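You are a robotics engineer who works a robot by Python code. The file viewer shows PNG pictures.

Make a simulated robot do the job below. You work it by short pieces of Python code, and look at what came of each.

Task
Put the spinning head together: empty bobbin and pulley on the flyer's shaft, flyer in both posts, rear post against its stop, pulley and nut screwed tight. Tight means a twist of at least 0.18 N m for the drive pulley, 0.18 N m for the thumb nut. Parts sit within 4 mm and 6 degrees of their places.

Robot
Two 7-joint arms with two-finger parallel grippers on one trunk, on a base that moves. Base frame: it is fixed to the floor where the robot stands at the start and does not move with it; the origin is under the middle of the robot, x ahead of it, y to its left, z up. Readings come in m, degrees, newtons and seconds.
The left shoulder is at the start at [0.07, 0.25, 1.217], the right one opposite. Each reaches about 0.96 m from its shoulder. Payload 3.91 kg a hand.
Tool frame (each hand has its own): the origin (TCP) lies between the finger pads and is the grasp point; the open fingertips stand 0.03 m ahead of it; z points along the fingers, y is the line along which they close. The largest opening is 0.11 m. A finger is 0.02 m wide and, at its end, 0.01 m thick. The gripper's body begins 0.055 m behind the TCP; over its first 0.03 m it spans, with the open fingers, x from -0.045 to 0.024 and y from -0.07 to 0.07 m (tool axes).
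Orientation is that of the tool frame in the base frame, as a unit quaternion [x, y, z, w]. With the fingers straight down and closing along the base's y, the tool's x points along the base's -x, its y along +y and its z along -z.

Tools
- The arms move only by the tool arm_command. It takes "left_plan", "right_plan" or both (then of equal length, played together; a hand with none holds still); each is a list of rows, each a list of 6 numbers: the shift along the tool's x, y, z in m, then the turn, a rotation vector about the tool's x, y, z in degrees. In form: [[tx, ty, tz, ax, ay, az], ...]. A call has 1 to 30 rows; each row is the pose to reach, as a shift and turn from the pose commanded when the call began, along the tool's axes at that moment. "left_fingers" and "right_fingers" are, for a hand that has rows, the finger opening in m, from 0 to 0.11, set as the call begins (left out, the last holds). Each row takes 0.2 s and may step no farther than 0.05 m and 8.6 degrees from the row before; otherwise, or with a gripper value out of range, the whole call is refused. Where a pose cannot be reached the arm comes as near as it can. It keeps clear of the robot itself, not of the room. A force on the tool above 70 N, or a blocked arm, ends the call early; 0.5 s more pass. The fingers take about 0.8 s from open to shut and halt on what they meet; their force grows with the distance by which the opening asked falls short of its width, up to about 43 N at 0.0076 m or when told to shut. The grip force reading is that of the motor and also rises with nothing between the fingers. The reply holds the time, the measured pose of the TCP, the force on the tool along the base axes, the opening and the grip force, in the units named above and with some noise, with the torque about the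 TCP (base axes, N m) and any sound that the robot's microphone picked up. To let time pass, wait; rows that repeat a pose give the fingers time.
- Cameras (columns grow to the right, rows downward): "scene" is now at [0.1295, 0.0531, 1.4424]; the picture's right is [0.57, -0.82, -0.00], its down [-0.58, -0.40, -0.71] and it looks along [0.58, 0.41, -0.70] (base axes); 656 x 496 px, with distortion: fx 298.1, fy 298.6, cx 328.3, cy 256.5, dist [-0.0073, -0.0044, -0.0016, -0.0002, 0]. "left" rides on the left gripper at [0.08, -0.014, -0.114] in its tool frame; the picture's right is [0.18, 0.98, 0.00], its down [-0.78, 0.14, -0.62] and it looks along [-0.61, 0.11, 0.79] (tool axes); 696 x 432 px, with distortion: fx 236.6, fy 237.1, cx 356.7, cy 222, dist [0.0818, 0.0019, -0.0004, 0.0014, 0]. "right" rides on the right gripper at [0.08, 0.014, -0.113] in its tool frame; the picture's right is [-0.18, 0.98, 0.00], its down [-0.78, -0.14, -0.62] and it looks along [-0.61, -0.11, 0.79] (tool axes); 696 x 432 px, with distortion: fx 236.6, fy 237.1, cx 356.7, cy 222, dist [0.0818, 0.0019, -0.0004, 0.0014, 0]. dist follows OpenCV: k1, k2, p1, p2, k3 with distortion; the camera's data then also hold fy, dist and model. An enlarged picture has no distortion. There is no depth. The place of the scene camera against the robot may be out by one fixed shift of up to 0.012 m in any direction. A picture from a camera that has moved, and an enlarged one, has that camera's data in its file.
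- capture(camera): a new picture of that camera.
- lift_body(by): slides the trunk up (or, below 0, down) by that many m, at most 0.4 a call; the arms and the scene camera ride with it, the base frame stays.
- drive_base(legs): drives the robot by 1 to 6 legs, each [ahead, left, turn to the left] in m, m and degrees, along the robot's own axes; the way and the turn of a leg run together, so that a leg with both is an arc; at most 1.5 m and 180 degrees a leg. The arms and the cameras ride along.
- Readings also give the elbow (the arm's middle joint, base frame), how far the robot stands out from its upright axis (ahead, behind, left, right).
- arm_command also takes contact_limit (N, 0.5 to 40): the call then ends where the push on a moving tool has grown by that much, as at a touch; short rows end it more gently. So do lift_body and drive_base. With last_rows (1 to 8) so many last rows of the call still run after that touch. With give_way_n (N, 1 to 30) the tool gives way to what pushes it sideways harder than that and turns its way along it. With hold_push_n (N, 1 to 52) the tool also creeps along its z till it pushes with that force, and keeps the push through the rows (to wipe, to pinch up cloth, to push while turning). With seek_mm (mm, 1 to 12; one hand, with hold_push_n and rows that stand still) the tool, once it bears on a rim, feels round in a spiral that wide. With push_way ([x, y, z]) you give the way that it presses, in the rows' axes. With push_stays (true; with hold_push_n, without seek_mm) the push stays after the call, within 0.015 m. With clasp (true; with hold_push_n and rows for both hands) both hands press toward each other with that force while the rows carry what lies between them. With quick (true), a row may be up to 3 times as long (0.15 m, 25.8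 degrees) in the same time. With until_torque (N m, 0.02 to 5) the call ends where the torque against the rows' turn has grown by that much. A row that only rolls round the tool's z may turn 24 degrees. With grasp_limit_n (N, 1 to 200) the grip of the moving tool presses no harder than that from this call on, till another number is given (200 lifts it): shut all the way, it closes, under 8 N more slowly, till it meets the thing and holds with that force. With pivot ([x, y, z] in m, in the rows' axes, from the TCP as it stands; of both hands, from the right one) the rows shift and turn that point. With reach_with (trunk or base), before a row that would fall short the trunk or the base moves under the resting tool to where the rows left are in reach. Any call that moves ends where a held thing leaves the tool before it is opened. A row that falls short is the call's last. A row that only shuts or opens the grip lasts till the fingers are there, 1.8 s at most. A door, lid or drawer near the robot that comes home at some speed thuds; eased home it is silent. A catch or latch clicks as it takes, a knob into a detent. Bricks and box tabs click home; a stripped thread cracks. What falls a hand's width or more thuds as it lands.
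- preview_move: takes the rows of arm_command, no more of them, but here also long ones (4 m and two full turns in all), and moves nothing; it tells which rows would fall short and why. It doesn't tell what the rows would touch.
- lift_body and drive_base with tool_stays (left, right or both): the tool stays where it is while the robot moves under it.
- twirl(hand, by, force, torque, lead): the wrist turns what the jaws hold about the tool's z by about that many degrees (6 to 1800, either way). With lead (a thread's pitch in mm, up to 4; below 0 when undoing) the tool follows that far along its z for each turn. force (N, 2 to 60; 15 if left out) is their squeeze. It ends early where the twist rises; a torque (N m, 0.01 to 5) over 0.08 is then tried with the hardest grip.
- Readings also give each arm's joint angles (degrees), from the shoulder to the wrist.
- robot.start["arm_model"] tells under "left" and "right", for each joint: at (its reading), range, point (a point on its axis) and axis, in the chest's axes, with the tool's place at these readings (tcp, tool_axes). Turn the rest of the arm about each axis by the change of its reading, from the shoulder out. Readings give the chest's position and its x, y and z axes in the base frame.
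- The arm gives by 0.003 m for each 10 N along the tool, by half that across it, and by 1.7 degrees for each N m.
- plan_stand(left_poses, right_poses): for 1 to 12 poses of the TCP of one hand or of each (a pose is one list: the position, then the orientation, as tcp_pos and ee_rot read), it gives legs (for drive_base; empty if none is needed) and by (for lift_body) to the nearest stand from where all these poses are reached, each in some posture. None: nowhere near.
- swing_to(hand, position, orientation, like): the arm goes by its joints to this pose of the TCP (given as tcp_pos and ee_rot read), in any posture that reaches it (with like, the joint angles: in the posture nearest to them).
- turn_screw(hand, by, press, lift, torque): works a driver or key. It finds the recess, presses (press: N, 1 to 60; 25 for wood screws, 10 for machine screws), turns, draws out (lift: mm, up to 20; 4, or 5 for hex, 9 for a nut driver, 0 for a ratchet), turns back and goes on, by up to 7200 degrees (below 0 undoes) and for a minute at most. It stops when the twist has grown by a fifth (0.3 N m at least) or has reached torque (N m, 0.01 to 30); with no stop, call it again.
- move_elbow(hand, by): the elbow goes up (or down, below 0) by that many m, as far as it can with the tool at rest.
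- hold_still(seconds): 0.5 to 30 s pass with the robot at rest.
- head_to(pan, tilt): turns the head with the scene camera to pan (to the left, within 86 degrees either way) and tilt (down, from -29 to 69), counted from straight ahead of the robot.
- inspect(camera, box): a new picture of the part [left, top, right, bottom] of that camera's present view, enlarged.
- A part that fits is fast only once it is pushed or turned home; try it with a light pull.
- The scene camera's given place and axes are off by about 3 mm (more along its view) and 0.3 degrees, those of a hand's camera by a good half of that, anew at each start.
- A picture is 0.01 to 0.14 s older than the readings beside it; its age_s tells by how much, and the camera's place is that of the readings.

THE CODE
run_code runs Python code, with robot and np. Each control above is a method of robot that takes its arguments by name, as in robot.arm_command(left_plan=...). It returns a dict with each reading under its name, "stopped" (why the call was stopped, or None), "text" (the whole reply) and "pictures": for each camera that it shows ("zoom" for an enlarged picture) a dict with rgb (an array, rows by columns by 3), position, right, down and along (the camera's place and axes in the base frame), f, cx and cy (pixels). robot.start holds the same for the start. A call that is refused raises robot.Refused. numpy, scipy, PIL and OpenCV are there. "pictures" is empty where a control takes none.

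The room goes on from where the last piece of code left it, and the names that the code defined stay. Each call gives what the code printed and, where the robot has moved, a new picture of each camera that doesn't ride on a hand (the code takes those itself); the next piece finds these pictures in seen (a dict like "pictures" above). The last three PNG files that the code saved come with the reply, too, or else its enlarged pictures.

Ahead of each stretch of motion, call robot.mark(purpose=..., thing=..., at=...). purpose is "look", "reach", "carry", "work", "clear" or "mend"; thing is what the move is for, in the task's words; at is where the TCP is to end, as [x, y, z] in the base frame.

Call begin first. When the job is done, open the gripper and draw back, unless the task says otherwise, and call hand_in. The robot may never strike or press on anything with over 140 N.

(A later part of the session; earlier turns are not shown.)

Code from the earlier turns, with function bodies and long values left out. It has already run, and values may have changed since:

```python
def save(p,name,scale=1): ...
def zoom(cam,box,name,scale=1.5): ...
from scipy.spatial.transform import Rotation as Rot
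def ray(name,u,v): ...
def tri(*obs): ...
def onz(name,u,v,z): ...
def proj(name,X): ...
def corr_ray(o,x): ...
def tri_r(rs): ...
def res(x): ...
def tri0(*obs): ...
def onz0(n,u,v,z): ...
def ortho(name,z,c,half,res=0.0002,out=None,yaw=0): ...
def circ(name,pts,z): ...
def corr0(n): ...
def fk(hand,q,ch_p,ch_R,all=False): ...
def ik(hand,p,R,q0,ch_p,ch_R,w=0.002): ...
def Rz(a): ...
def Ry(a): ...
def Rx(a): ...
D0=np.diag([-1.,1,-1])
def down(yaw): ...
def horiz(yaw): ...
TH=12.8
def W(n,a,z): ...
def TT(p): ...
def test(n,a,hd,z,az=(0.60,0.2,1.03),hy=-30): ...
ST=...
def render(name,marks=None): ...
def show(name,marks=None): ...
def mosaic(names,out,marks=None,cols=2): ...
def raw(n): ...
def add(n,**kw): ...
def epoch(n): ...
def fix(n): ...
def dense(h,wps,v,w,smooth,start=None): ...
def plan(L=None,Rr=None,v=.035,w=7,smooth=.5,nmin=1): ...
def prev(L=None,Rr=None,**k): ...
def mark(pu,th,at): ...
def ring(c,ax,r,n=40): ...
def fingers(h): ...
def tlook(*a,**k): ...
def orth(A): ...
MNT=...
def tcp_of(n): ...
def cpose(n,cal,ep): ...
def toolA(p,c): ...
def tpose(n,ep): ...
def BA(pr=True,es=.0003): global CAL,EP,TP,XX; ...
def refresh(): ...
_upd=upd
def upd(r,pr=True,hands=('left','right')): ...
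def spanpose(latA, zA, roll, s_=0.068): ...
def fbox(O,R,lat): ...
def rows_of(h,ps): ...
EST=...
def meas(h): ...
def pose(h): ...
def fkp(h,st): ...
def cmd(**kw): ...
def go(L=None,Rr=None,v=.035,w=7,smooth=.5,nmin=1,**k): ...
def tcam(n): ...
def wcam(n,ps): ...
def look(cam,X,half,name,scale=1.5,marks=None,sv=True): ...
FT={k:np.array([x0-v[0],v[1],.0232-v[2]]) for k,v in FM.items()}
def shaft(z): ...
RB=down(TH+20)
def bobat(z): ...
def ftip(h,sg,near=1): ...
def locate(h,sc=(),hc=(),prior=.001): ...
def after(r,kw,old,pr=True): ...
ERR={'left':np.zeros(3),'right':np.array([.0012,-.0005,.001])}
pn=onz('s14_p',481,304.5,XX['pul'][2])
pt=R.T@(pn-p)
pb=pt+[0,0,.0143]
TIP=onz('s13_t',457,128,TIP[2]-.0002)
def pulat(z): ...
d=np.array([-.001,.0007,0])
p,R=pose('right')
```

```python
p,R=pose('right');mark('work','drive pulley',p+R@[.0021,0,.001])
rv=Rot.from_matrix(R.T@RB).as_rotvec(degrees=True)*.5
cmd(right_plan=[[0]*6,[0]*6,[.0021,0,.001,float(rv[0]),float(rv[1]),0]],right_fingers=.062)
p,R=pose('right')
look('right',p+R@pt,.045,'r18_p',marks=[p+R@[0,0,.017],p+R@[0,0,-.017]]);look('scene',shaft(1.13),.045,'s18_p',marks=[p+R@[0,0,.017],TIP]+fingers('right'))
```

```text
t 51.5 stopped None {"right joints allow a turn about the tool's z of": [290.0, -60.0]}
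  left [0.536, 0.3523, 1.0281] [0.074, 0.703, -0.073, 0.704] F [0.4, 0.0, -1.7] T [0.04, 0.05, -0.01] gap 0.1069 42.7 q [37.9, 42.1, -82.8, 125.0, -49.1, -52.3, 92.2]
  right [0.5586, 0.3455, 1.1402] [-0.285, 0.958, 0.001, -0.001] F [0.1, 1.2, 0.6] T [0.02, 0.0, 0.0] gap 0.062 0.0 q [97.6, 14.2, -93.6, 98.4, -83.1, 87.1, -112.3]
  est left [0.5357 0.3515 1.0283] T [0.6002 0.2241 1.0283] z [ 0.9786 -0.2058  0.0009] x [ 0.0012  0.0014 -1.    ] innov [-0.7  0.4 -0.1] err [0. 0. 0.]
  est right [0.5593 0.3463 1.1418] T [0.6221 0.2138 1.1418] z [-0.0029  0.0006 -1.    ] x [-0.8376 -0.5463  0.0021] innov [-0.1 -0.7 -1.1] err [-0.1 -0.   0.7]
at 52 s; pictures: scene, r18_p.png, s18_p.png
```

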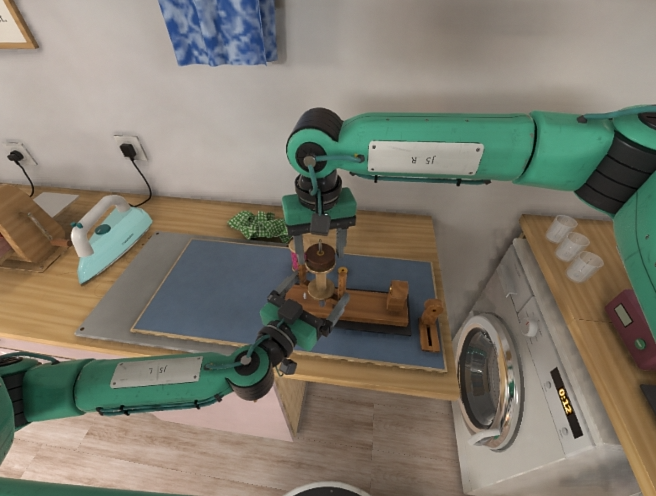

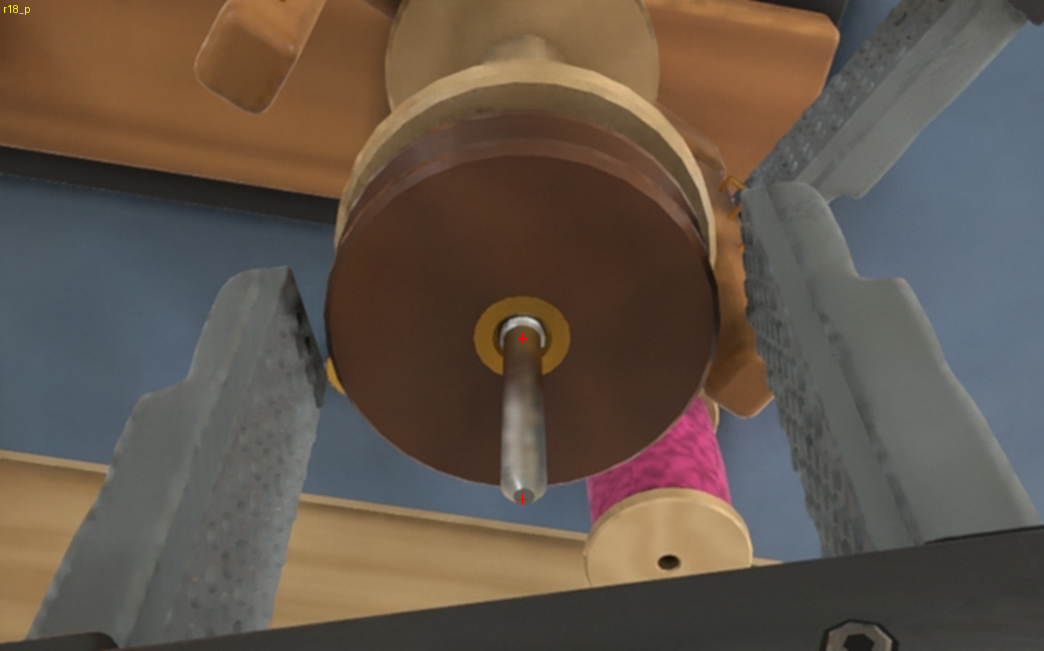

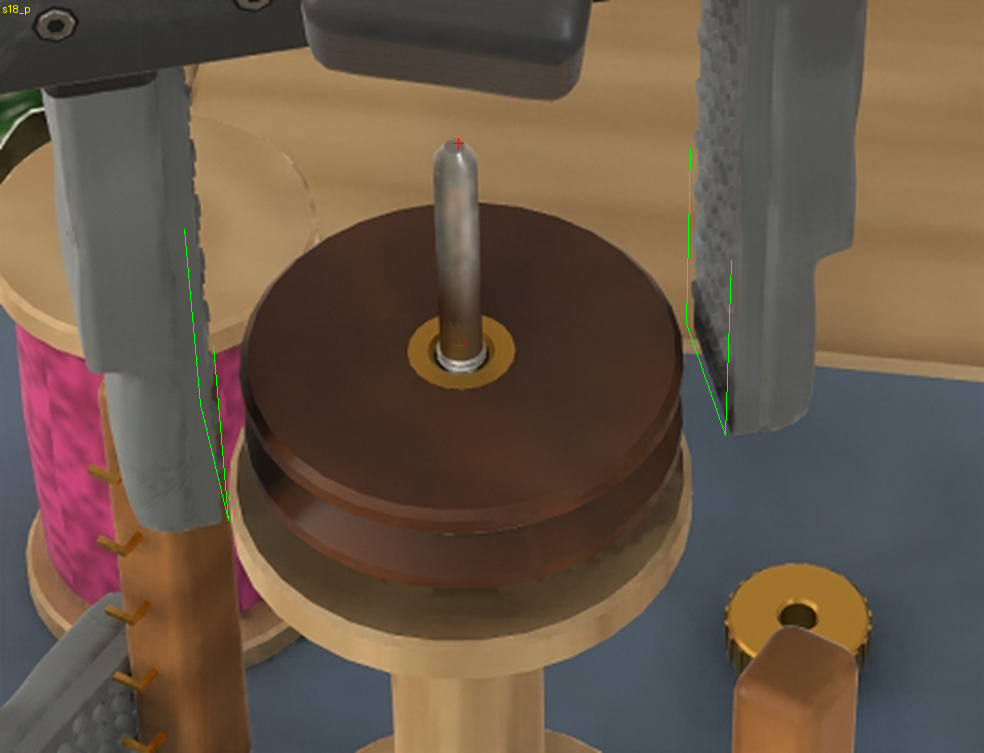

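```python
def twirl(**kw):
    old=ST;r=robot.twirl(**kw);after(r,kw,old);print(r['text'][-500:]);return r
look('scene',shaft(1.135),.022,'s18_z',scale=1,sv=False);look('right',shaft(1.135),.022,'r18_z',scale=1,sv=False)
mark('work','drive pulley',p-[0,0,.003])
twirl(hand='right',by=360,force=15,torque=.27,lead=1.0)
look('scene',shaft(1.135),.022,'s19_z',scale=1,sv=False);look('right',shaft(1.135),.022,'r19_z',scale=1,sv=False)
mosaic(['s18_z','s19_z','r18_z','r19_z'],'m1')
```

```text
t 64.7 stopped None {'left_mean force': [-0.19, -0.06, -1.6], 'right_mean force': [0.22, 0.57, 0.07], 'fingers rolled': 360.0, 'strokes': 3}
  left [0.536, 0.3526, 1.028] [0.073, 0.703, -0.073, 0.703] F [0.1, 0.5, -2.3] T [0.01, 0.01, 0.0] gap 0.1069 43.2 q [37.9, 42.1, -82.8, 124.9, -49.2, -52.3, 92.3]
  right [0.5601, 0.3452, 1.1416] [0.959, 0.284, -0.004, -0.004] F [0.6, -0.3, 0.2] T [0.0, 0.02, 0.0] gap 0.0683 0.2 q [97.6, 14.4, -93.7, 98.3, -82.8, 86.8, 67.4]
  est left [0.5356 0.3516 1.0283] T [0.6002 0.2242 1.0283] z [ 0.9787 -0.2052  0.001 ] x [ 0.0012  0.0007 -1.    ] innov [-0.5  0.5 -0.2] err [0. 0. 0.]
  est right [0.5601 0.3455 1.1415] T [0.6227 0.2128 1.1415] z [-0.009   0.0043 -1.    ] x [ 0.838   0.5456 -0.0052] innov [-0.1 -1.1 -0.2] err [0. 0. 0.]
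torque: [0.0, 0.02, 0.0]
right_finger_gap: 0.0683
right_gripper_force: 0.2
right_joint angles: [97.6, 14.4, -93.7, 98.3, -82.8, 86.8, 67.4]
right_elbow: [0.6054, -0.0271, 1.3497]
trunk travel left (down, up): [-0.734, 0.206]
robot x, y, heading: [0.0698, 0.1582, 17.0]
stands out: [0.631, 0.29, 0.577, 0.389]
chest position: [0.074, 0.1592, 1.2979]
chest axes: [[0.9565, 0.2916, -0.0038], [-0.2916, 0.9565, -0.0008], [0.0034, 0.0018, 1.0]]
head pan, tilt: [3.1, 45.9]
fingers rolled: 360.0
strokes: 3
m1 cell 700 520
at 65 s; pictures: scene, m1.png
```

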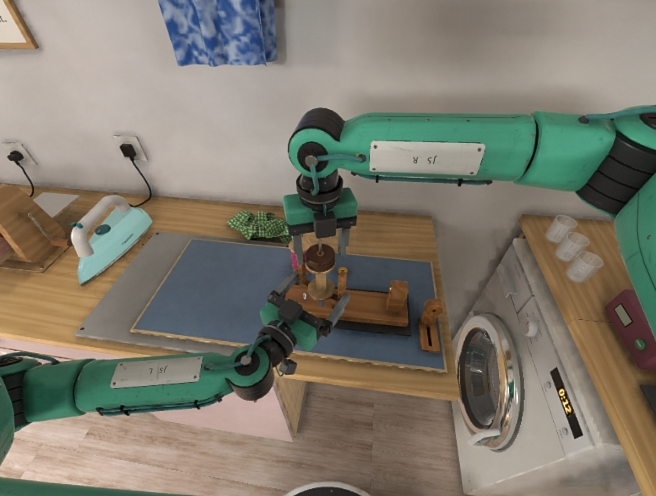

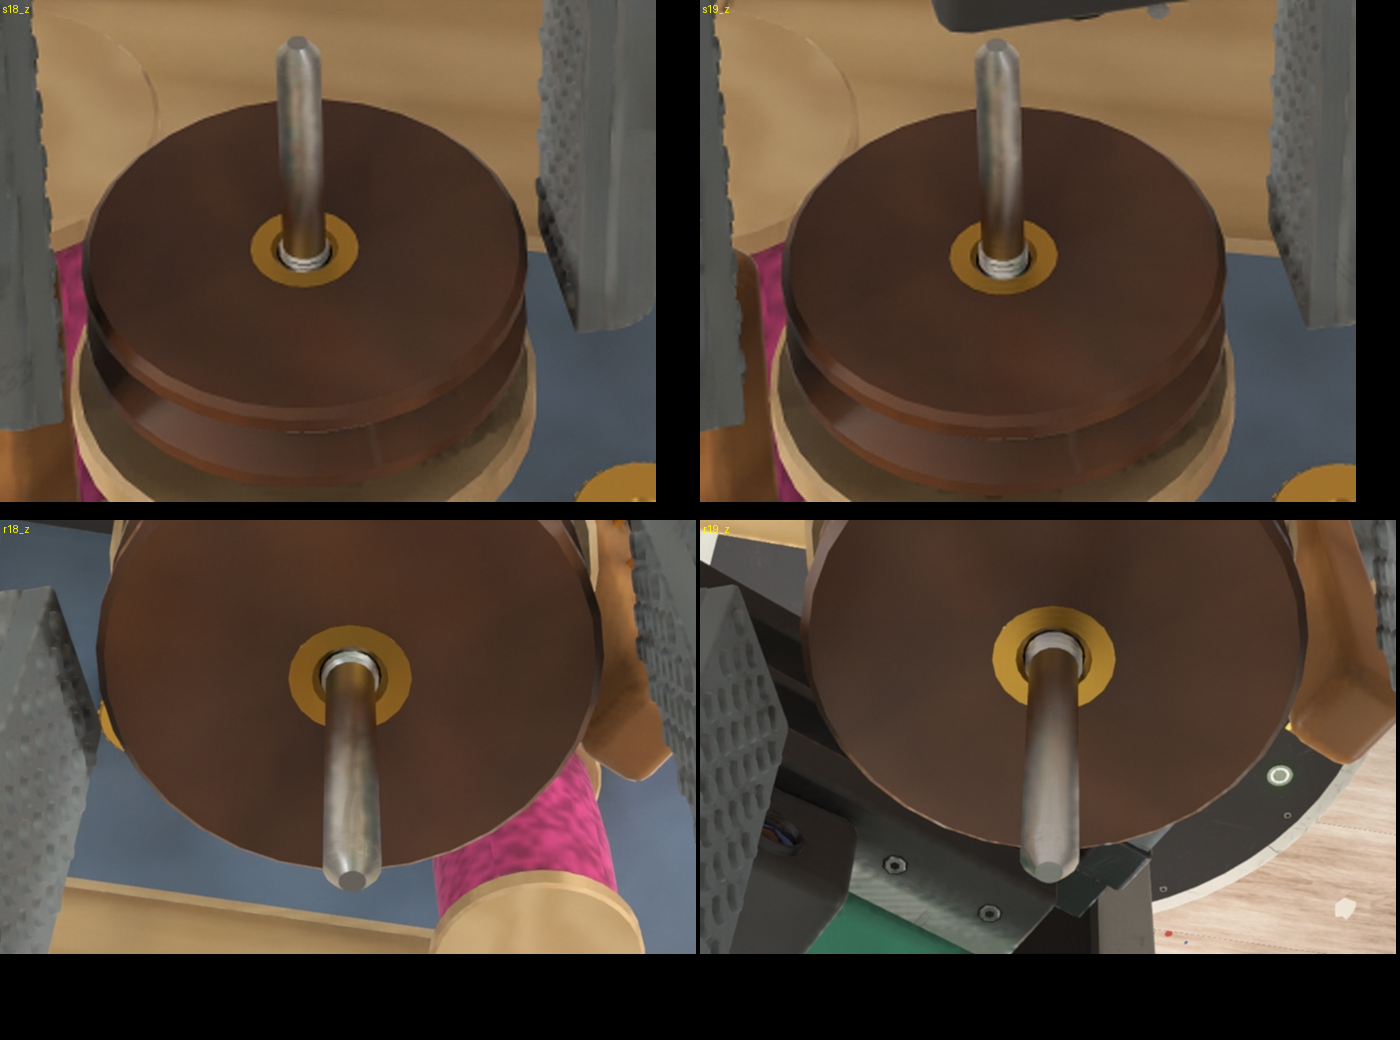

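```python
mark('work','drive pulley',pose('right')[0]-[0,0,.003])
twirl(hand='right',by=1440,force=15,torque=.27,lead=1.0)
look('scene',shaft(1.135),.022,'s20_z',scale=1,sv=False);look('right',shaft(1.135),.022,'r20_z',scale=1,sv=False);look('left',shaft(1.02),.07,'l20_z',scale=1,sv=False)
pL,RL=pose('left')
mosaic(['s19_z','s20_z','l20_z','r20_z'],'m1',marks=[pL+RL@FT[k] for k in FT])
```

```text
t 120.3 stopped the twist at the wrist rose to the torque asked for {'left_mean force': [-0.49, -0.55, -1.49], 'right_mean force': [0.6, 0.55, -0.59], 'fingers rolled': 1082.0, 'strokes': 9}
  left [0.536, 0.3525, 1.028] [0.074, 0.703, -0.073, 0.704] F [0.3, -0.3, -1.7] T [0.01, 0.03, 0.0] gap 0.1069 42.6 q [37.9, 42.1, -82.8, 124.9, -49.2, -52.3, 92.3]
  right [0.5598, 0.3457, 1.1405] [0.715, 0.699, -0.009, -0.002] F [0.0, 0.0, 0.7] T [0.01, 0.0, 0.03] gap 0.0677 0.0 q [105.2, 13.0, -102.9, 97.8, -75.5, 79.4, 9.8]
  est left [0.5355 0.3517 1.0283] T [0.6001 0.2243 1.0283] z [ 0.9787 -0.2052  0.0014] x [ 0.0016  0.0006 -1.    ] innov [-0.4  0.4 -0.1] err [0. 0. 0.]
  est right [0.5598 0.3446 1.1398] T [0.6222 0.212  1.1398] z [-0.0162 -0.01   -0.9998] x [ 0.0224  0.9997 -0.0104] innov [ 0.2 -0.2  0.4] err [0. 0. 0.]
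_force: 0.0
right_joint angles: [105.2, 13.0, -102.9, 97.8, -75.5, 79.4, 9.8]
right_elbow: [0.5939, -0.0173, 1.4004]
trunk travel left (down, up): [-0.734, 0.206]
robot x, y, heading: [0.0698, 0.1582, 17.0]
stands out: [0.588, 0.29, 0.577, 0.386]
chest position: [0.074, 0.1592, 1.2979]
chest axes: [[0.9565, 0.2916, -0.0038], [-0.2916, 0.9565, -0.0008], [0.0034, 0.0018, 1.0]]
head pan, tilt: [3.1, 45.9]
fingers rolled: 1082.0
strokes: 9
stopped: the twist at the wrist rose to the torque asked for
m1 cell 700 520
at 120 s; pictures: scene, m1.png
```

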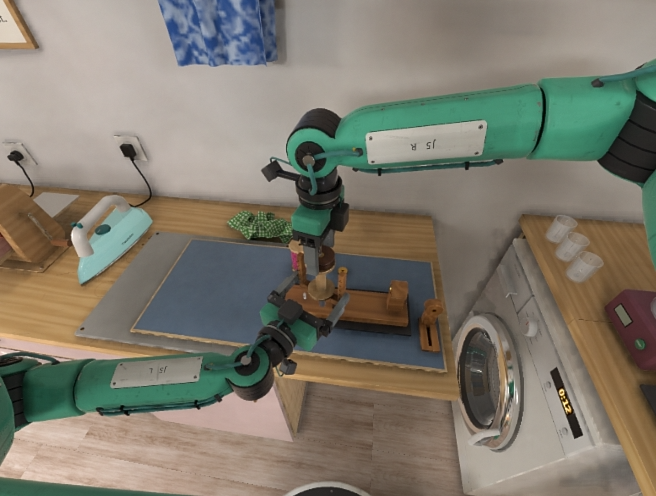

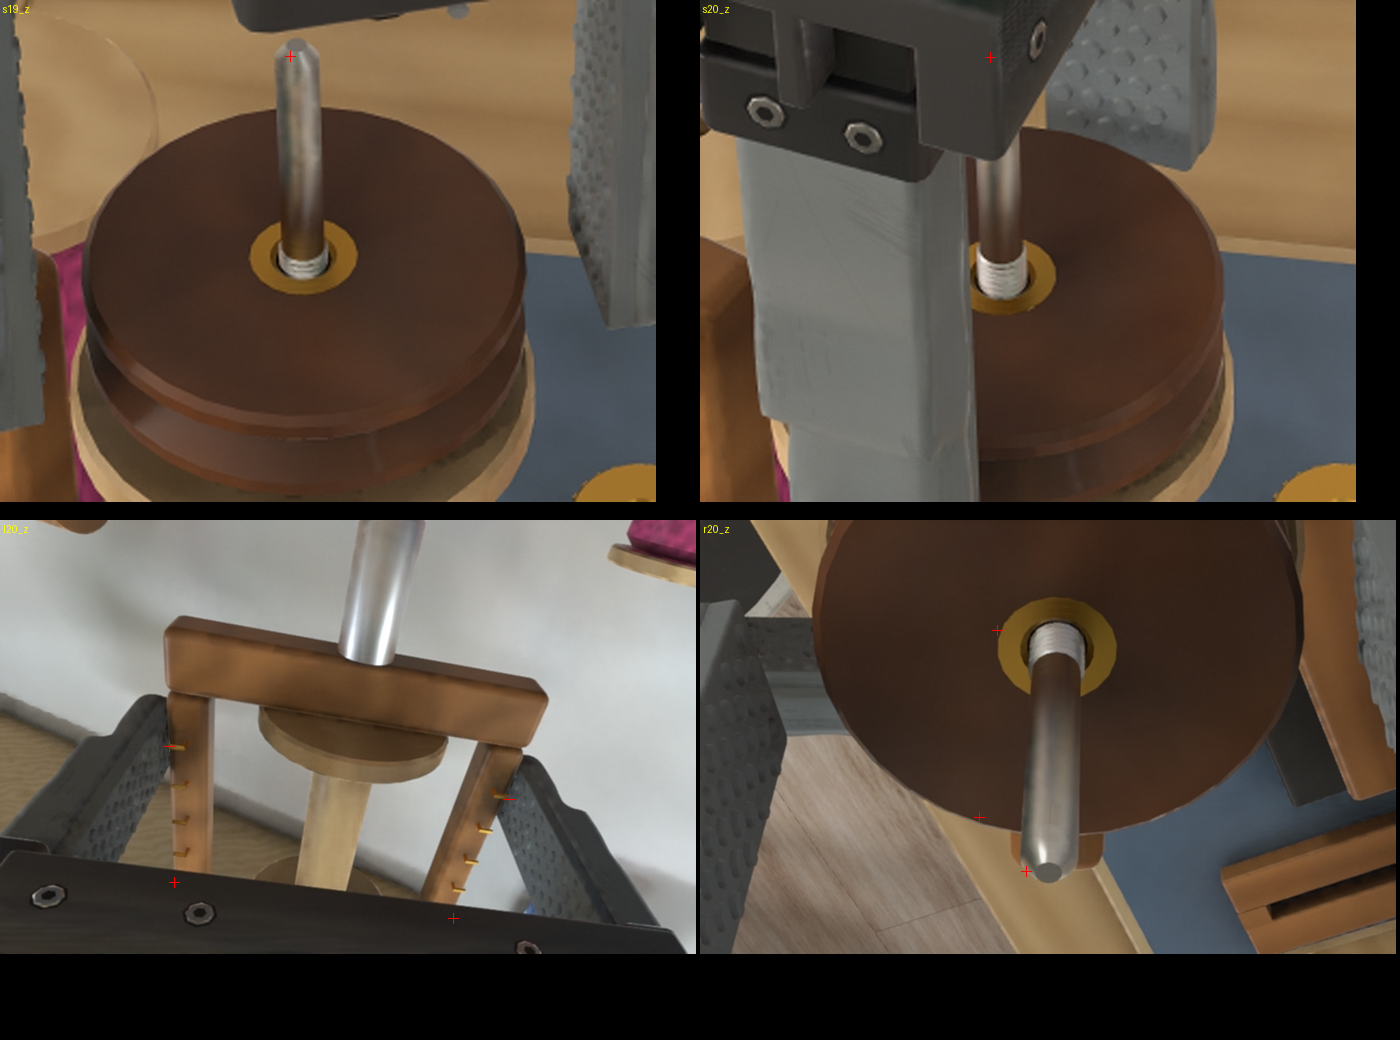

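```python
def onplane(n,u,v,p0,nrm):
    o,d=ray(n,u,v);return o+d*((p0-o)@nrm)/(d@nrm)
def raydist(n,u,v,p0,ax):
    o,d=ray(n,u,v);c=np.cross(d,ax);c/=np.linalg.norm(c);return (o-p0)@c
# board edges
for n,a,b,z in[('l_mid',(220,270),(738,246),.911),('r1_a',(510,243),(1040,189),.911),('s1_mid',(155,486),(980,562),.911),('s1_right',(2,339),(284,366),.911),('r10_f',(2,390),(580,489),.911)]:
    A,B=TT(onz(n,*a,z)),TT(onz(n,*b,z));d=B-A;print(n,A,B,TH-np.degrees(np.arctan(d[0]/d[1])))
HB=13.2;AX=Rz(HB)@[0,1.,0];NX=Rz(HB)@[1.,0,0];FP=XX['fpi'].copy()
print('bush',[np.linalg.norm(onplane('l10_fpi',*uv,FP,AX)-FP) for uv in[(475,176),(514,459),(475,197),(512,441)]])
c=FP-AX*.002;print('bore',[np.linalg.norm(onplane('l10_fpi',*uv,c,AX)-c) for uv in[(465,217),(497,413),(549,330)]])
q=tcam('l12_f');print('tube',[raydist(q,*uv,np.array([0,0,.024]),np.array([1.,0,0])) for uv in[(519,5),(499,130),(642,5),(617,150)]])
q=tcam('l10_f');print('tube',[raydist(q,*uv,np.array([0,0,.024]),np.array([1.,0,0])) for uv in[(356,8),(337,120),(420,8),(391,130)]])
# rear post
for k,a,b in[('FL',(384,323),None),('FR',(579,374),None),('BL',(314,632),None),('BR',(531,690),None),('sFL',(447,418),None),('sFR',(485,428),None),('sBL',(409,617),None),('sBR',(451,627),None)]:print(k,TT(onz('s_rp',*a,.8897)))
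print('hole',TT(XX['rph']),TT(XX['sl1']),TT(XX['sl2']))
pL,RL=pose('left');pR,RR=pose('right')
gQ=XX['rph']+NX*.008+[0,0,.012];RQ=down(HB)
Rw=[(pR+[0,0,.075],RR),(W(.64,.05,1.17),down(-25)),(gQ+[0,0,.10],RQ),(gQ+[0,0,.05],RQ)]
prev(Rr=Rw)
```

```text
l_mid [0.7084 0.1186 0.911 ] [0.707  0.3114 0.911 ] 13.208978545005738
r1_a [0.7078 0.0588 0.911 ] [0.7076 0.2646 0.911 ] 12.86750733399742
s1_mid [0.7062 0.3106 0.911 ] [0.7081 0.0937 0.911 ] 13.30730262015414
s1_right [0.7078 0.145  0.911 ] [0.7082 0.06   0.911 ] 13.047024224022666
r10_f [0.7085 0.0723 0.911 ] [0.7065 0.3094 0.911 ] 13.29083034909198
bush [np.float64(0.01139739531588367), np.float64(0.012293251833767496), np.float64(0.009745907938558765), np.float64(0.010680300977172555)]
bore [np.float64(0.007834930558558932), np.float64(0.008614886421034713), np.float64(0.008662078495904025)]
tube [np.float64(-0.00821428686135803), np.float64(-0.008083219880489682), np.float64(0.006553660740163112), np.float64(0.007737104029434602)]
tube [np.float64(-0.007887776899020833), np.float64(-0.007890210190290535), np.float64(0.007419419050733774), np.float64(0.007491865746082597)]
FL [ 0.6613 -0.0164  0.8897]
FR [ 0.662  -0.0559  0.8897]
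BL [ 0.5766 -0.0166  0.8897]
BR [ 0.5783 -0.0571  0.8897]
sFL [ 0.6401 -0.0324  0.8897]
sFR [ 0.6403 -0.04    0.8897]
sBL [ 0.5869 -0.033   0.8897]
sBR [ 0.5875 -0.0409  0.8897]
hole [ 0.643  -0.0364  0.9499] [ 0.5879 -0.0335  0.8895] [ 0.5884 -0.0407  0.8892]
rows [20] every row is in reach
at 120 s; pictures: scene
```

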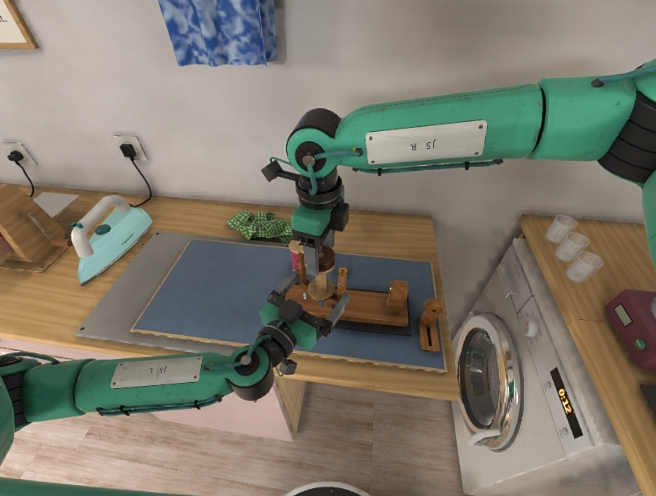

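```python
ot=np.array([.0703,-.0003,.0243]);tt=np.array([-.1293,-.0005,.0248]);RI=down(HB+90)
def flyat(d,dz=0):return FP+AX*d+[0,0,dz]-RI@ot
Lw=[(W(.625,.19,1.07),Rz(35)@Ry(-40)@D0),(flyat(.018,.04),RI),(flyat(.012),RI)]
Rw=[(pR+[0,0,.075],RR),(W(.64,.02,1.21),down(-60)),(W(.645,-.10,1.13),RQ)]
kl=plan(L=Lw,v=.03,w=6.8);kr=plan(Rr=Rw,v=.035,w=7)
nl,nr=len(kl['left_plan']),len(kr['right_plan']);print(nl,nr)
dl=5;n=nl+dl
kw=dict(left_plan=[[0]*6]*dl+kl['left_plan'],right_plan=kr['right_plan']+[kr['right_plan'][-1]]*(n-nr))
print(n,robot.preview_move(**kw)['text'])
chp=np.array(ST['chest position']);chR=np.array(ST['chest axes']).T
q=np.array(ST['left_joint angles'])
for a,b in list(zip(kw['left_plan'],kw['right_plan']))[3::2]:
    a=np.array(a);p=pL+RL@a[:3];R=RL@Rot.from_rotvec(a[3:],degrees=True).as_matrix()
    q,e1,e2=ik('left',p,R,q,chp,chR,w=.01);print(q.round(0),'tip',TT(p+R@tt).round(3),'ori',TT(p+R@ot).round(3),'cam',TT(p+R@MNT['l'][0]).round(2),'R',TT(pR+RR@np.array(b[:3])).round(2))
```

```text
24 20
29 every row is in reach
[ 38.  42. -82. 125. -49. -52.  93.] tip [0.622 0.213 1.158] ori [0.622 0.214 0.958] cam [0.49 0.26 0.95] R [0.63 0.17 1.21]
[ 38.  41. -82. 126. -44. -56.  89.] tip [0.63  0.213 1.159] ori [0.62  0.213 0.959] cam [0.49 0.25 0.96] R [0.63 0.1  1.21]
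[ 40.  35. -80. 128. -28. -70.  81.] tip [0.659 0.211 1.16 ] ori [0.614 0.208 0.965] cam [0.48 0.23 0.99] R [0.64 0.04 1.21]
[ 42.  28. -75. 128. -16. -86.  77.] tip [0.684 0.214 1.157] ori [0.606 0.202 0.973] cam [0.48 0.2  1.02] R [0.64 0.   1.2 ]
[  43.   21.  -70.  126.   -6. -101.   75.] tip [0.706 0.219 1.15 ] ori [0.599 0.194 0.984] cam [0.48 0.17 1.05] R [ 0.64 -0.02  1.18]
[  44.   14.  -64.  121.    1. -114.   75.] tip [0.723 0.227 1.142] ori [0.593 0.184 0.996] cam [0.49 0.15 1.08] R [ 0.64 -0.04  1.17]
[  66.   15.  -80.  115.   32. -115.  104.] tip [0.732 0.239 1.129] ori [0.592 0.17  1.006] cam [0.51 0.12 1.11] R [ 0.64 -0.06  1.15]
[  68.   14.  -79.  110.   40. -115.  115.] tip [0.731 0.258 1.111] ori [0.6   0.15  1.007] cam [0.54 0.1  1.12] R [ 0.64 -0.09  1.14]
[  68.   12.  -77.  105.   47. -114.  126.] tip [0.724 0.273 1.091] ori [0.611 0.131 1.009] cam [0.57 0.08 1.13] R [ 0.64 -0.1   1.13]
[  68.   12.  -75.  100.   54. -112.  136.] tip [0.712 0.283 1.07 ] ori [0.625 0.114 1.011] cam [0.6  0.07 1.14] R [ 0.64 -0.1   1.13]
[  68.   11.  -73.   96.   59. -109.  145.] tip [0.697 0.288 1.048] ori [0.641 0.099 1.014] cam [0.63 0.07 1.15] R [ 0.64 -0.1   1.13]
[  67.   11.  -71.   92.   64. -106.  154.] tip [0.678 0.285 1.028] ori [0.66  0.087 1.018] cam [0.67 0.07 1.16] R [ 0.64 -0.1   1.13]
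[  65.   11.  -72.   89.   65. -102.  158.] tip [0.668 0.277 0.989] ori [0.669 0.077 0.989] cam [0.68 0.07 1.13] R [ 0.64 -0.1   1.13]
at 120 s; pictures: scene
```

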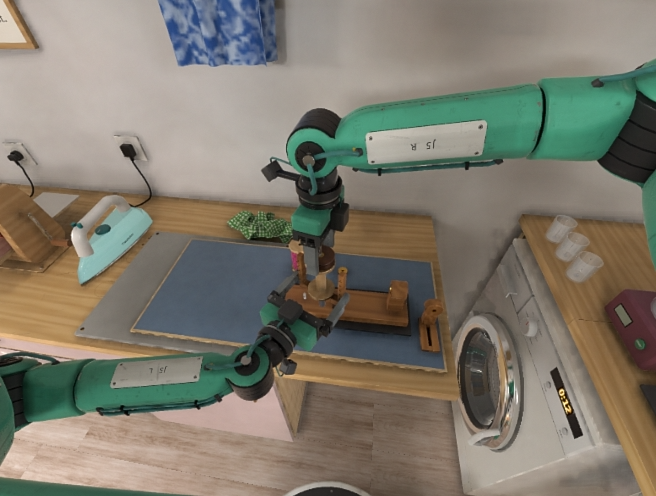

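```python
Lw=[(W(.64,.225,1.05),Rz(25)@Ry(-25)@D0),(flyat(.02,.03),RI),(flyat(.012),RI)]
kl=plan(L=Lw,v=.03,w=7.0,smooth=.6);nl=len(kl['left_plan']);dl=5;n=nl+dl
kw=dict(left_plan=[[0]*6]*dl+kl['left_plan'],right_plan=kr['right_plan']+[kr['right_plan'][-1]]*(n-nr))
print(n)
if n<=30:print(robot.preview_move(**kw)['text'])
q=np.array(ST['left_joint angles'])
for a,b in list(zip(kw['left_plan'],kw['right_plan']))[3::2]:
    a=np.array(a);p=pL+RL@a[:3];R=RL@Rot.from_rotvec(a[3:],degrees=True).as_matrix()
    q,e1,e2=ik('left',p,R,q,chp,chR,w=.01);print(q.round(0),'tip',TT(p+R@tt).round(3),'ori',TT(p+R@ot).round(3),'cam',TT(p+R@MNT['l'][0]).round(2),'R',TT(pR+RR@np.array(b[:3])).round(2))
print(np.array(kr['right_plan'][:5]))
```

```text
30
every row is in reach
[ 38.  42. -82. 125. -49. -52.  93.] tip [0.622 0.213 1.158] ori [0.622 0.214 0.958] cam [0.49 0.26 0.95] R [0.63 0.17 1.21]
[ 39.  42. -82. 126. -43. -55.  89.] tip [0.632 0.213 1.157] ori [0.62  0.215 0.958] cam [0.49 0.26 0.96] R [0.63 0.1  1.21]
[ 43.  39. -81. 129. -23. -66.  82.] tip [0.667 0.215 1.152] ori [0.613 0.218 0.959] cam [0.48 0.24 0.99] R [0.64 0.04 1.21]
[ 47.  35. -78. 129.  -5. -78.  78.] tip [0.698 0.22  1.141] ori [0.605 0.219 0.964] cam [0.48 0.23 1.02] R [0.64 0.   1.2 ]
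[ 50.  30. -73. 127.  10. -89.  77.] tip [0.725 0.228 1.125] ori [0.598 0.219 0.972] cam [0.49 0.22 1.05] R [ 0.64 -0.02  1.18]
[ 53.  26. -69. 122.  24. -99.  78.] tip [0.747 0.238 1.107] ori [0.592 0.217 0.983] cam [0.5  0.2  1.09] R [ 0.64 -0.04  1.17]
[  57.   22.  -67.  116.   36. -107.   81.] tip [0.762 0.25  1.086] ori [0.589 0.213 0.995] cam [0.52 0.19 1.11] R [ 0.64 -0.06  1.15]
[  58.   19.  -66.  111.   41. -110.   92.] tip [0.763 0.266 1.073] ori [0.593 0.191 0.999] cam [0.54 0.16 1.12] R [ 0.64 -0.09  1.14]
[  59.   17.  -66.  106.   45. -112.  105.] tip [0.754 0.281 1.06 ] ori [0.603 0.165 1.001] cam [0.56 0.13 1.13] R [ 0.64 -0.1   1.13]
[  61.   14.  -66.  102.   49. -112.  117.] tip [0.739 0.291 1.047] ori [0.615 0.141 1.003] cam [0.59 0.11 1.14] R [ 0.64 -0.1   1.13]
[  61.   13.  -66.   98.   53. -111.  130.] tip [0.72  0.296 1.034] ori [0.63  0.12  1.005] cam [0.62 0.09 1.14] R [ 0.64 -0.1   1.13]
[  62.   11.  -66.   94.   57. -110.  142.] tip [0.697 0.294 1.022] ori [0.648 0.101 1.007] cam [0.65 0.08 1.14] R [ 0.64 -0.1   1.13]
[  62.   10.  -65.   91.   60. -108.  153.] tip [0.674 0.285 1.007] ori [0.665 0.086 1.005] cam [0.68 0.07 1.14] R [ 0.64 -0.1   1.13]
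[  61.   10.  -67.   89.   60. -104.  155.] tip [0.668 0.275 0.979] ori [0.669 0.076 0.979] cam [0.68 0.07 1.12] R [ 0.64 -0.1   1.13]
[[ -0.0002  -0.0003  -0.0186  -0.       0.      -0.0004]
 [ -0.0013  -0.0006  -0.0515  -0.0045   0.0014  -0.1334]
 [ -0.0138   0.0034  -0.0717  -0.0758   0.0237  -2.2431]
 [ -0.0428   0.0136  -0.0736  -0.2442   0.0765  -7.2301]
 [ -0.0744   0.0247  -0.0727  -0.4278   0.134  -12.6659]]
at 120 s; pictures: scene
```

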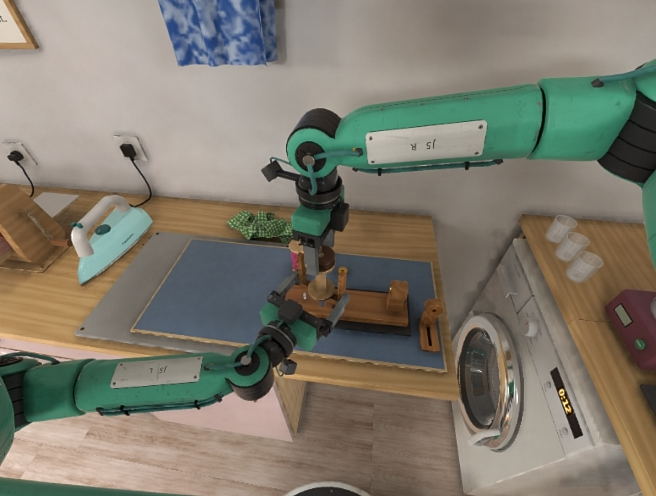

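```python
mark('carry','flyer',flyat(.012))
cmd(**kw,right_fingers=.068)
pL,RL=pose('left');ow=pL+RL@ot;tw=pL+RL@tt;print(TT(ow),TT(tw),TT(FP))
mk=[ow,tw,FP,ring(FP,AX,.012),ring(ow+AX*.0015,AX,.008)]
tlook('left',FP+AX*.025,.035,'l21_i',marks=mk);tlook('scene',FP+AX*.015,.035,'s21_i',marks=mk);tlook('scene',tw-AX*.03,.045,'s21_t',marks=mk)
```

```text
t 127.3 stopped None {"left joints allow a turn about the tool's z of": [330.0, -20.0], "right joints allow a turn about the tool's z of": [290.0, -50.0]}
  left [0.6188, 0.289, 1.0031] [0.784, -0.62, 0.0, -0.003] F [-0.2, 0.3, -2.6] T [-0.03, 0.03, -0.03] gap 0.1069 42.8 q [64.5, 11.1, -72.6, 89.7, 63.9, -100.8, 158.6]
  right [0.6515, 0.0474, 1.1312] [-0.119, 0.993, 0.001, -0.001] F [1.0, -0.9, -0.7] T [0.05, 0.02, -0.02] gap 0.0677 0.1 q [100.3, 56.8, -99.0, 114.4, -85.1, 87.1, -119.6]
  est left [0.618  0.2896 1.0039] T [0.6668 0.1455 1.0039] z [ 0.0036  0.0043 -1.    ] x [ 0.2305 -0.9731 -0.0033] innov [ 1.3 -1.3 -0.9] err [-1.4 -0.8  0.3]
  est right [0.6517 0.0477 1.1314] T [ 0.6461 -0.0978  1.1314] z [-0.0021  0.0024 -1.    ] x [-0.9719 -0.2355  0.0015] innov [ 1.2 -1.4  0.5] err [0.5 1.9 1.1]
[0.6678 0.0753 0.9793] [0.6662 0.2749 0.9795] [0.6695 0.0638 0.9792]
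at 127 s; pictures: scene, l21_i.png, s21_i.png, s21_t.png
```

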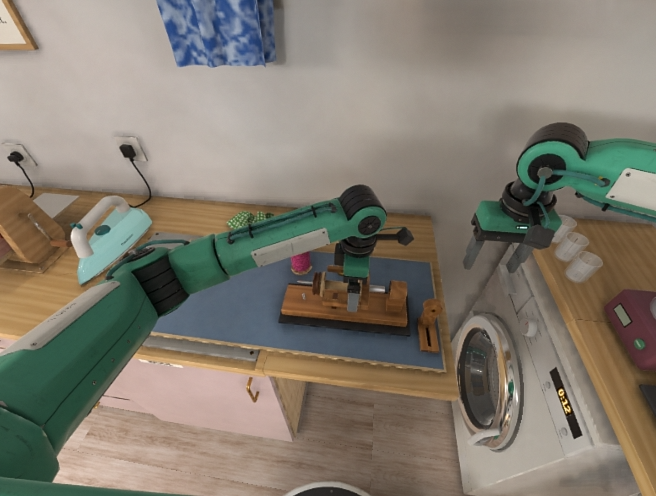

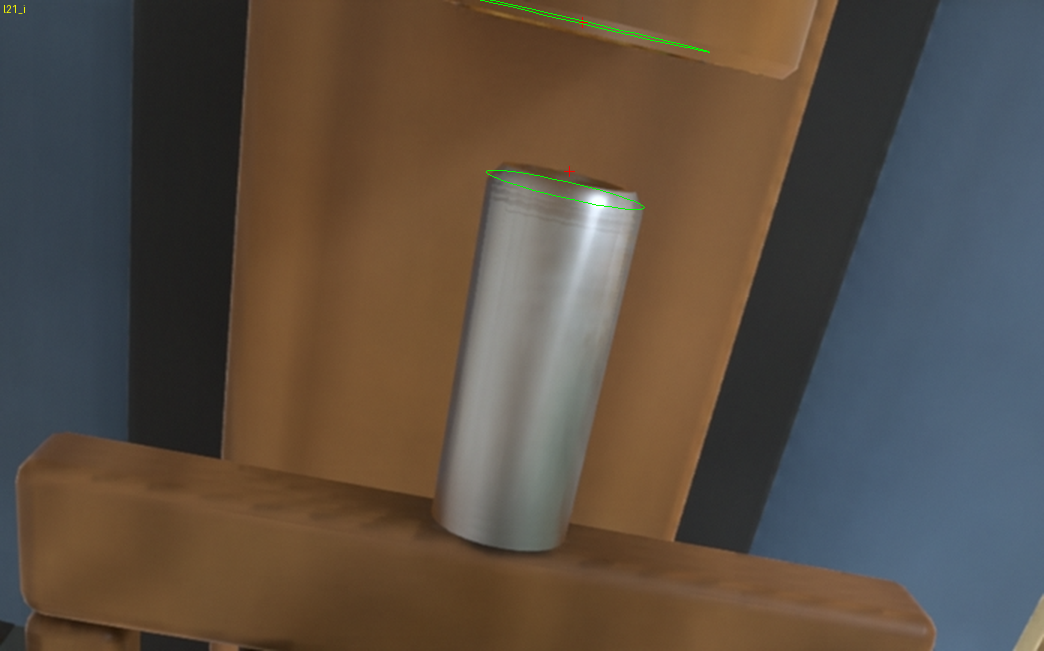

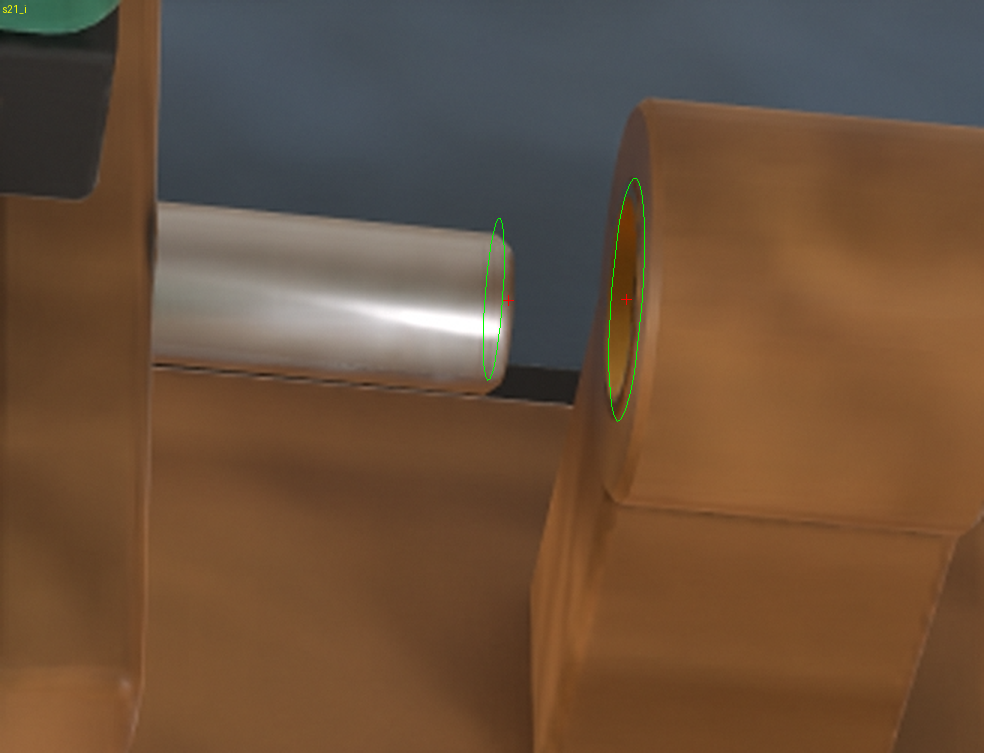

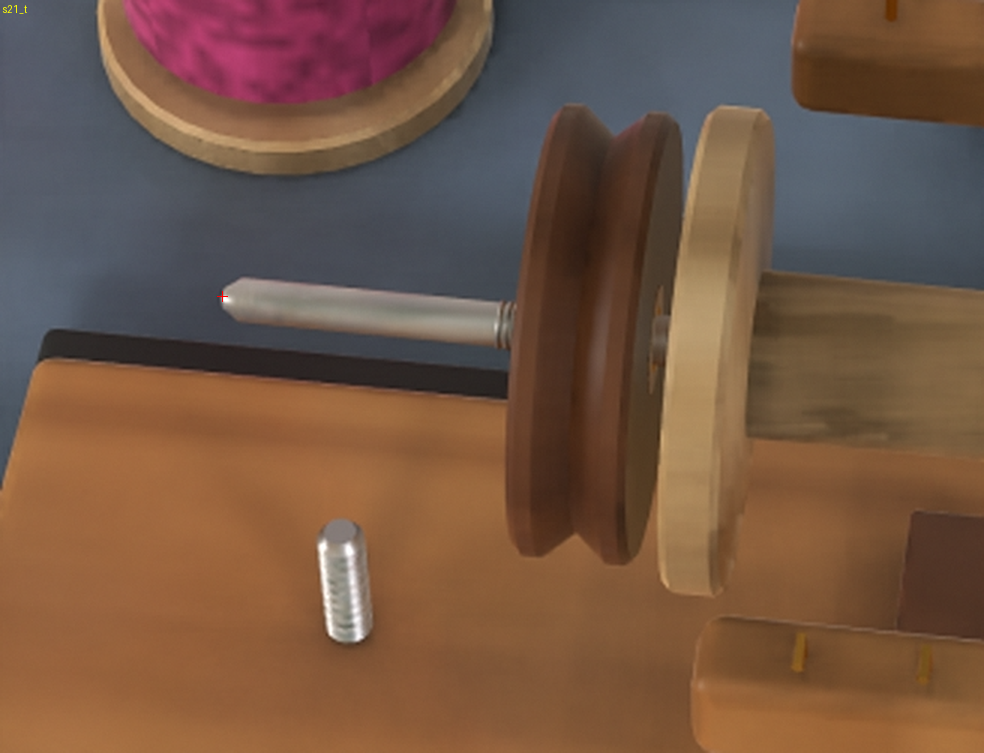

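```python
for uv in[(248,5),(222,455),(835,5),(678,540)]:print(TT(onz('l21_i',*uv,.9095)))
print('post',TT(onz('l21_i',800,70,FP[2])))
def axis_pt(a_,views):
    # point of a line along AX, at station a_, from silhouette pixel pairs
    A=[];b=[]
    for n,u1,u2 in views:
        o,d1=ray(n,*u1);_,d2=ray(n,*u2);f=lambda d:(lambda e:e/np.linalg.norm(e))(d-AX*(d@AX))
        c=np.cross(f(d1)+f(d2),AX);c/=np.linalg.norm(c);A.append(c);b.append(c@o)
    A.append(AX);b.append(AX@FP+a_);X=np.linalg.lstsq(np.array(A),np.array(b),rcond=None)[0]
    print('  dia',[round(abs(raydist(n,*u1,X,AX)-raydist(n,*u2,X,AX))*1000,2) for n,u1,u2 in views],'off n,z',round((X-FP)@NX*1000,1),round((X-FP)[2]*1000,1));return X
axis_pt(.015,[('l21_i',(486,190),(639,222)),('s21_i',(480,231),(468,393))])
axis_pt(.043,[('l21_i',(437,490),(572,515)),('s21_i',(190,205),(180,369))])
pR,RR=pose('right')
tlook('right',FP+AX*.03,.04,'r21_i',marks=mk+[ring(pL+RL@(ot-[.03,0,0]),AX,.008)]);tlook('right',XX['rph']-[0,0,.03],.06,'r21_p',marks=[XX['rph']])
tlook('left',FP+AX*.07,.09,'l21_w',marks=list(XX.values()))
```

```text
[0.7095 0.0699 0.9095]
[0.7089 0.1309 0.9095]
[0.6298 0.0547 0.9095]
[0.6285 0.1303 0.9095]
post [0.6485 0.0634 0.9792]
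  dia [np.float64(15.8), np.float64(16.0)] off n,z -1.8 -1.9
  dia [np.float64(15.98), np.float64(16.23)] off n,z -2.1 -1.6
at 127 s; pictures: r21_i.png, r21_p.png, l21_w.png
```

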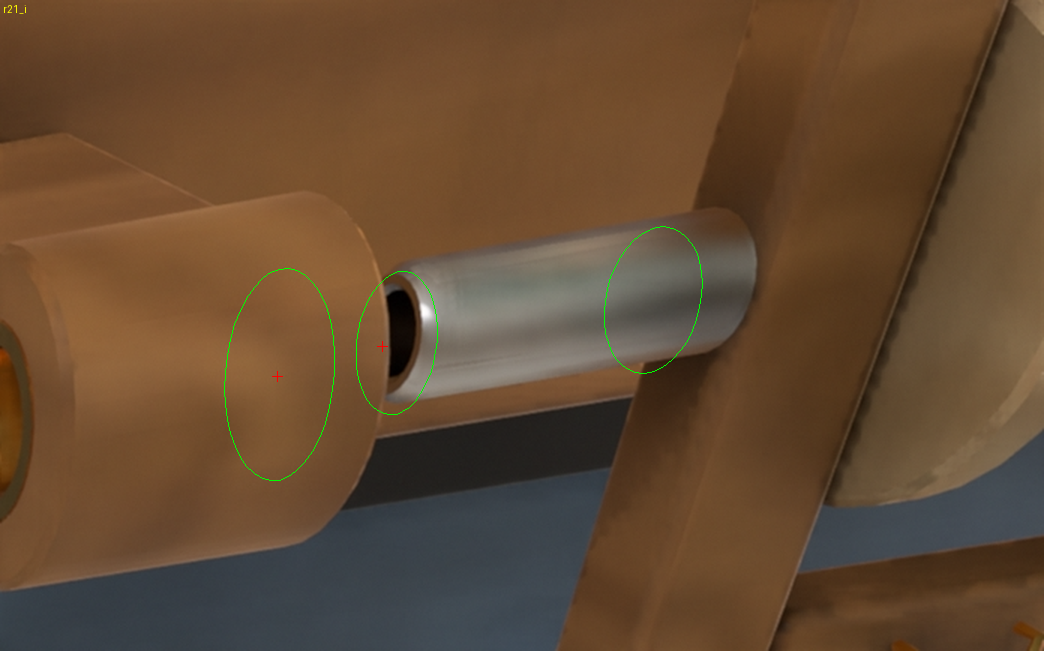

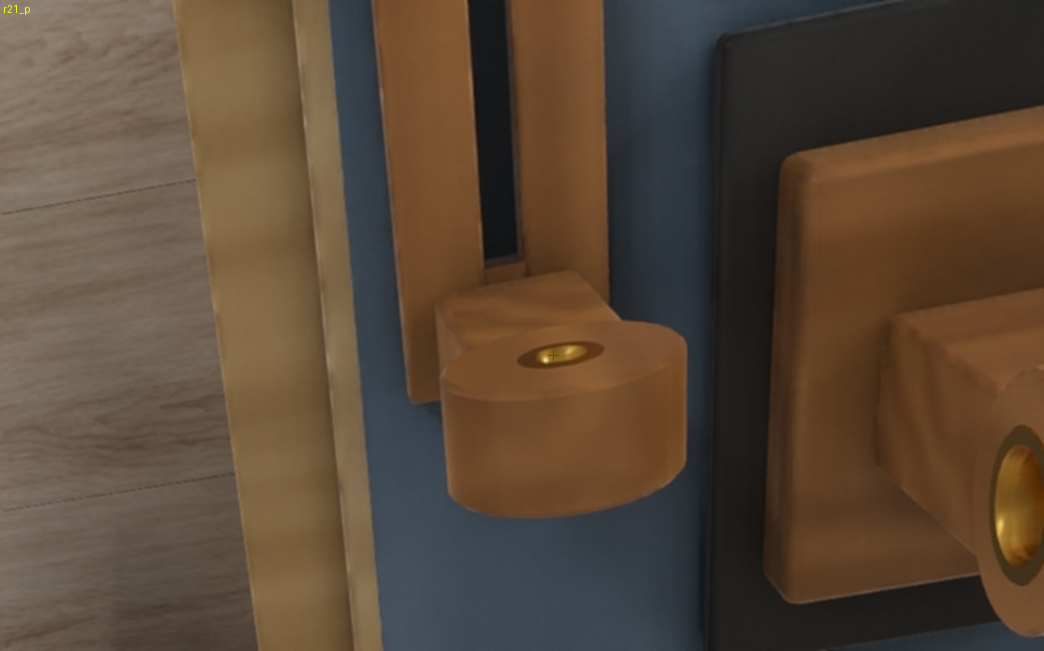

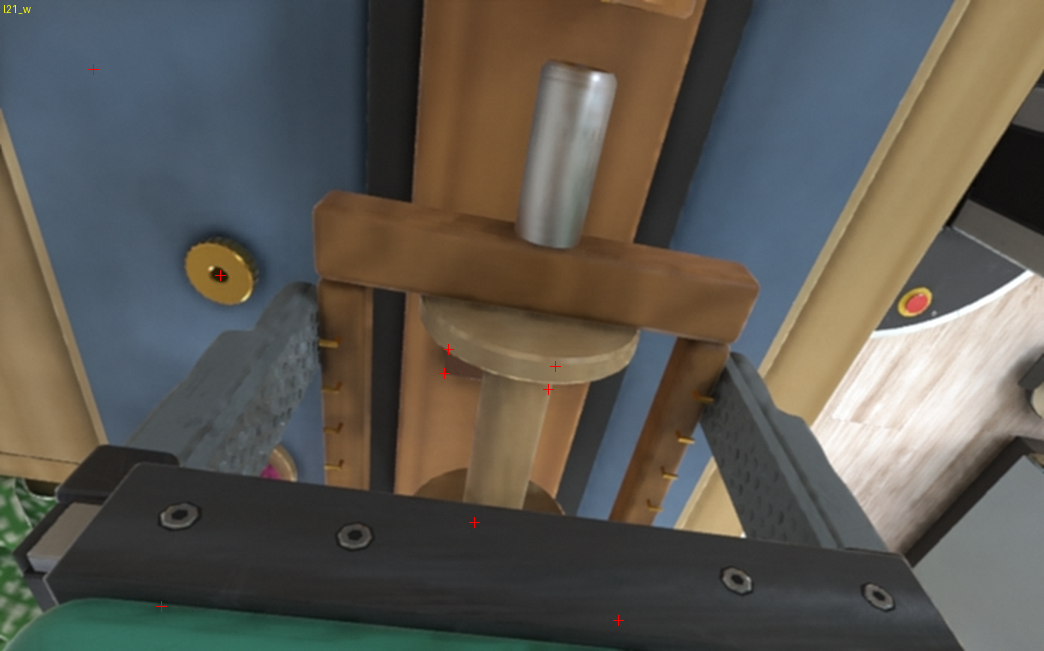

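```python
pL,RL=pose('left')
ow=FP+AX*.0113+NX*-.0019+[0,0,-.0018];ot=RL.T@(ow-pL)
RI2=Rot.from_rotvec(NX*np.radians(-.3)).as_matrix()@Rz(-.1)@RL
def flyat(d):return FP+AX*d-RI2@ot
ds=[.007,.003,-.001,-.005,-.010,-.015,-.020,-.025,-.030,-.033,-.035]
mark('carry','flyer',flyat(-.035))
cmd(left_plan=rows_of('left',[(flyat(d),RI2) for d in ds]),contact_limit=5)
pL,RL=pose('left');ow=pL+RL@ot;tw=pL+RL@tt;print(TT(ow),TT(tw),TT(FP))
mk=[ow,tw,FP,ring(FP,AX,.012),FP+AX*.1646,XX['stud']]
tlook('scene',FP+AX*.01,.045,'s22_i',marks=mk);tlook('scene',tw-AX*.02,.045,'s22_t',marks=mk);tlook('right',FP-AX*.01,.045,'r22_i')
```

```text
t 128.9 stopped stopped in row 6 (left hand): the force on the tool changed by as much as was asked; the commanded pose now lies on the row's line, as far along as the tool got {"left joints allow a turn about the tool's z of": [330.0, -20.0], 'stopped in row 6 (left hand)': "the force on the tool changed by as much as was asked; the commanded pose now lies on the row's line, as far along as the tool got"}
  left [0.6262, 0.2767, 1.0062] [0.783, -0.622, 0.002, -0.001] F [-1.0, 1.2, -1.5] T [0.01, 0.03, -0.1] gap 0.1069 43.0 q [65.4, 9.4, -73.2, 87.8, 64.5, -100.2, 158.6]
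  right [0.6515, 0.0471, 1.1313] [-0.118, 0.993, 0.001, 0.0] F [0.6, 0.4, 1.0] T [-0.02, -0.04, -0.01] gap 0.0677 0.1 q [100.4, 56.9, -99.0, 114.3, -85.0, 87.2, -119.7]
  est left [0.6259 0.2762 1.0059] T [0.6715 0.1307 1.0059] z [ 0.0045 -0.001  -1.    ] x [ 0.2266 -0.974   0.002 ] innov [-1.   0.8 -0. ] err [0. 0. 0.]
  est right [0.6518 0.0476 1.1315] T [ 0.6461 -0.098   1.1315] z [-0.0016  0.0025 -1.    ] x [-0.9721 -0.2347  0.001 ] innov [ 0.3 -0.8  0.2] err [0.5 1.9 1.1]
[0.672  0.0601 0.9798] [0.6715 0.2599 0.9809] [0.6695 0.0638 0.9792]
at 129 s; pictures: scene, s22_i.png, s22_t.png, r22_i.png
```

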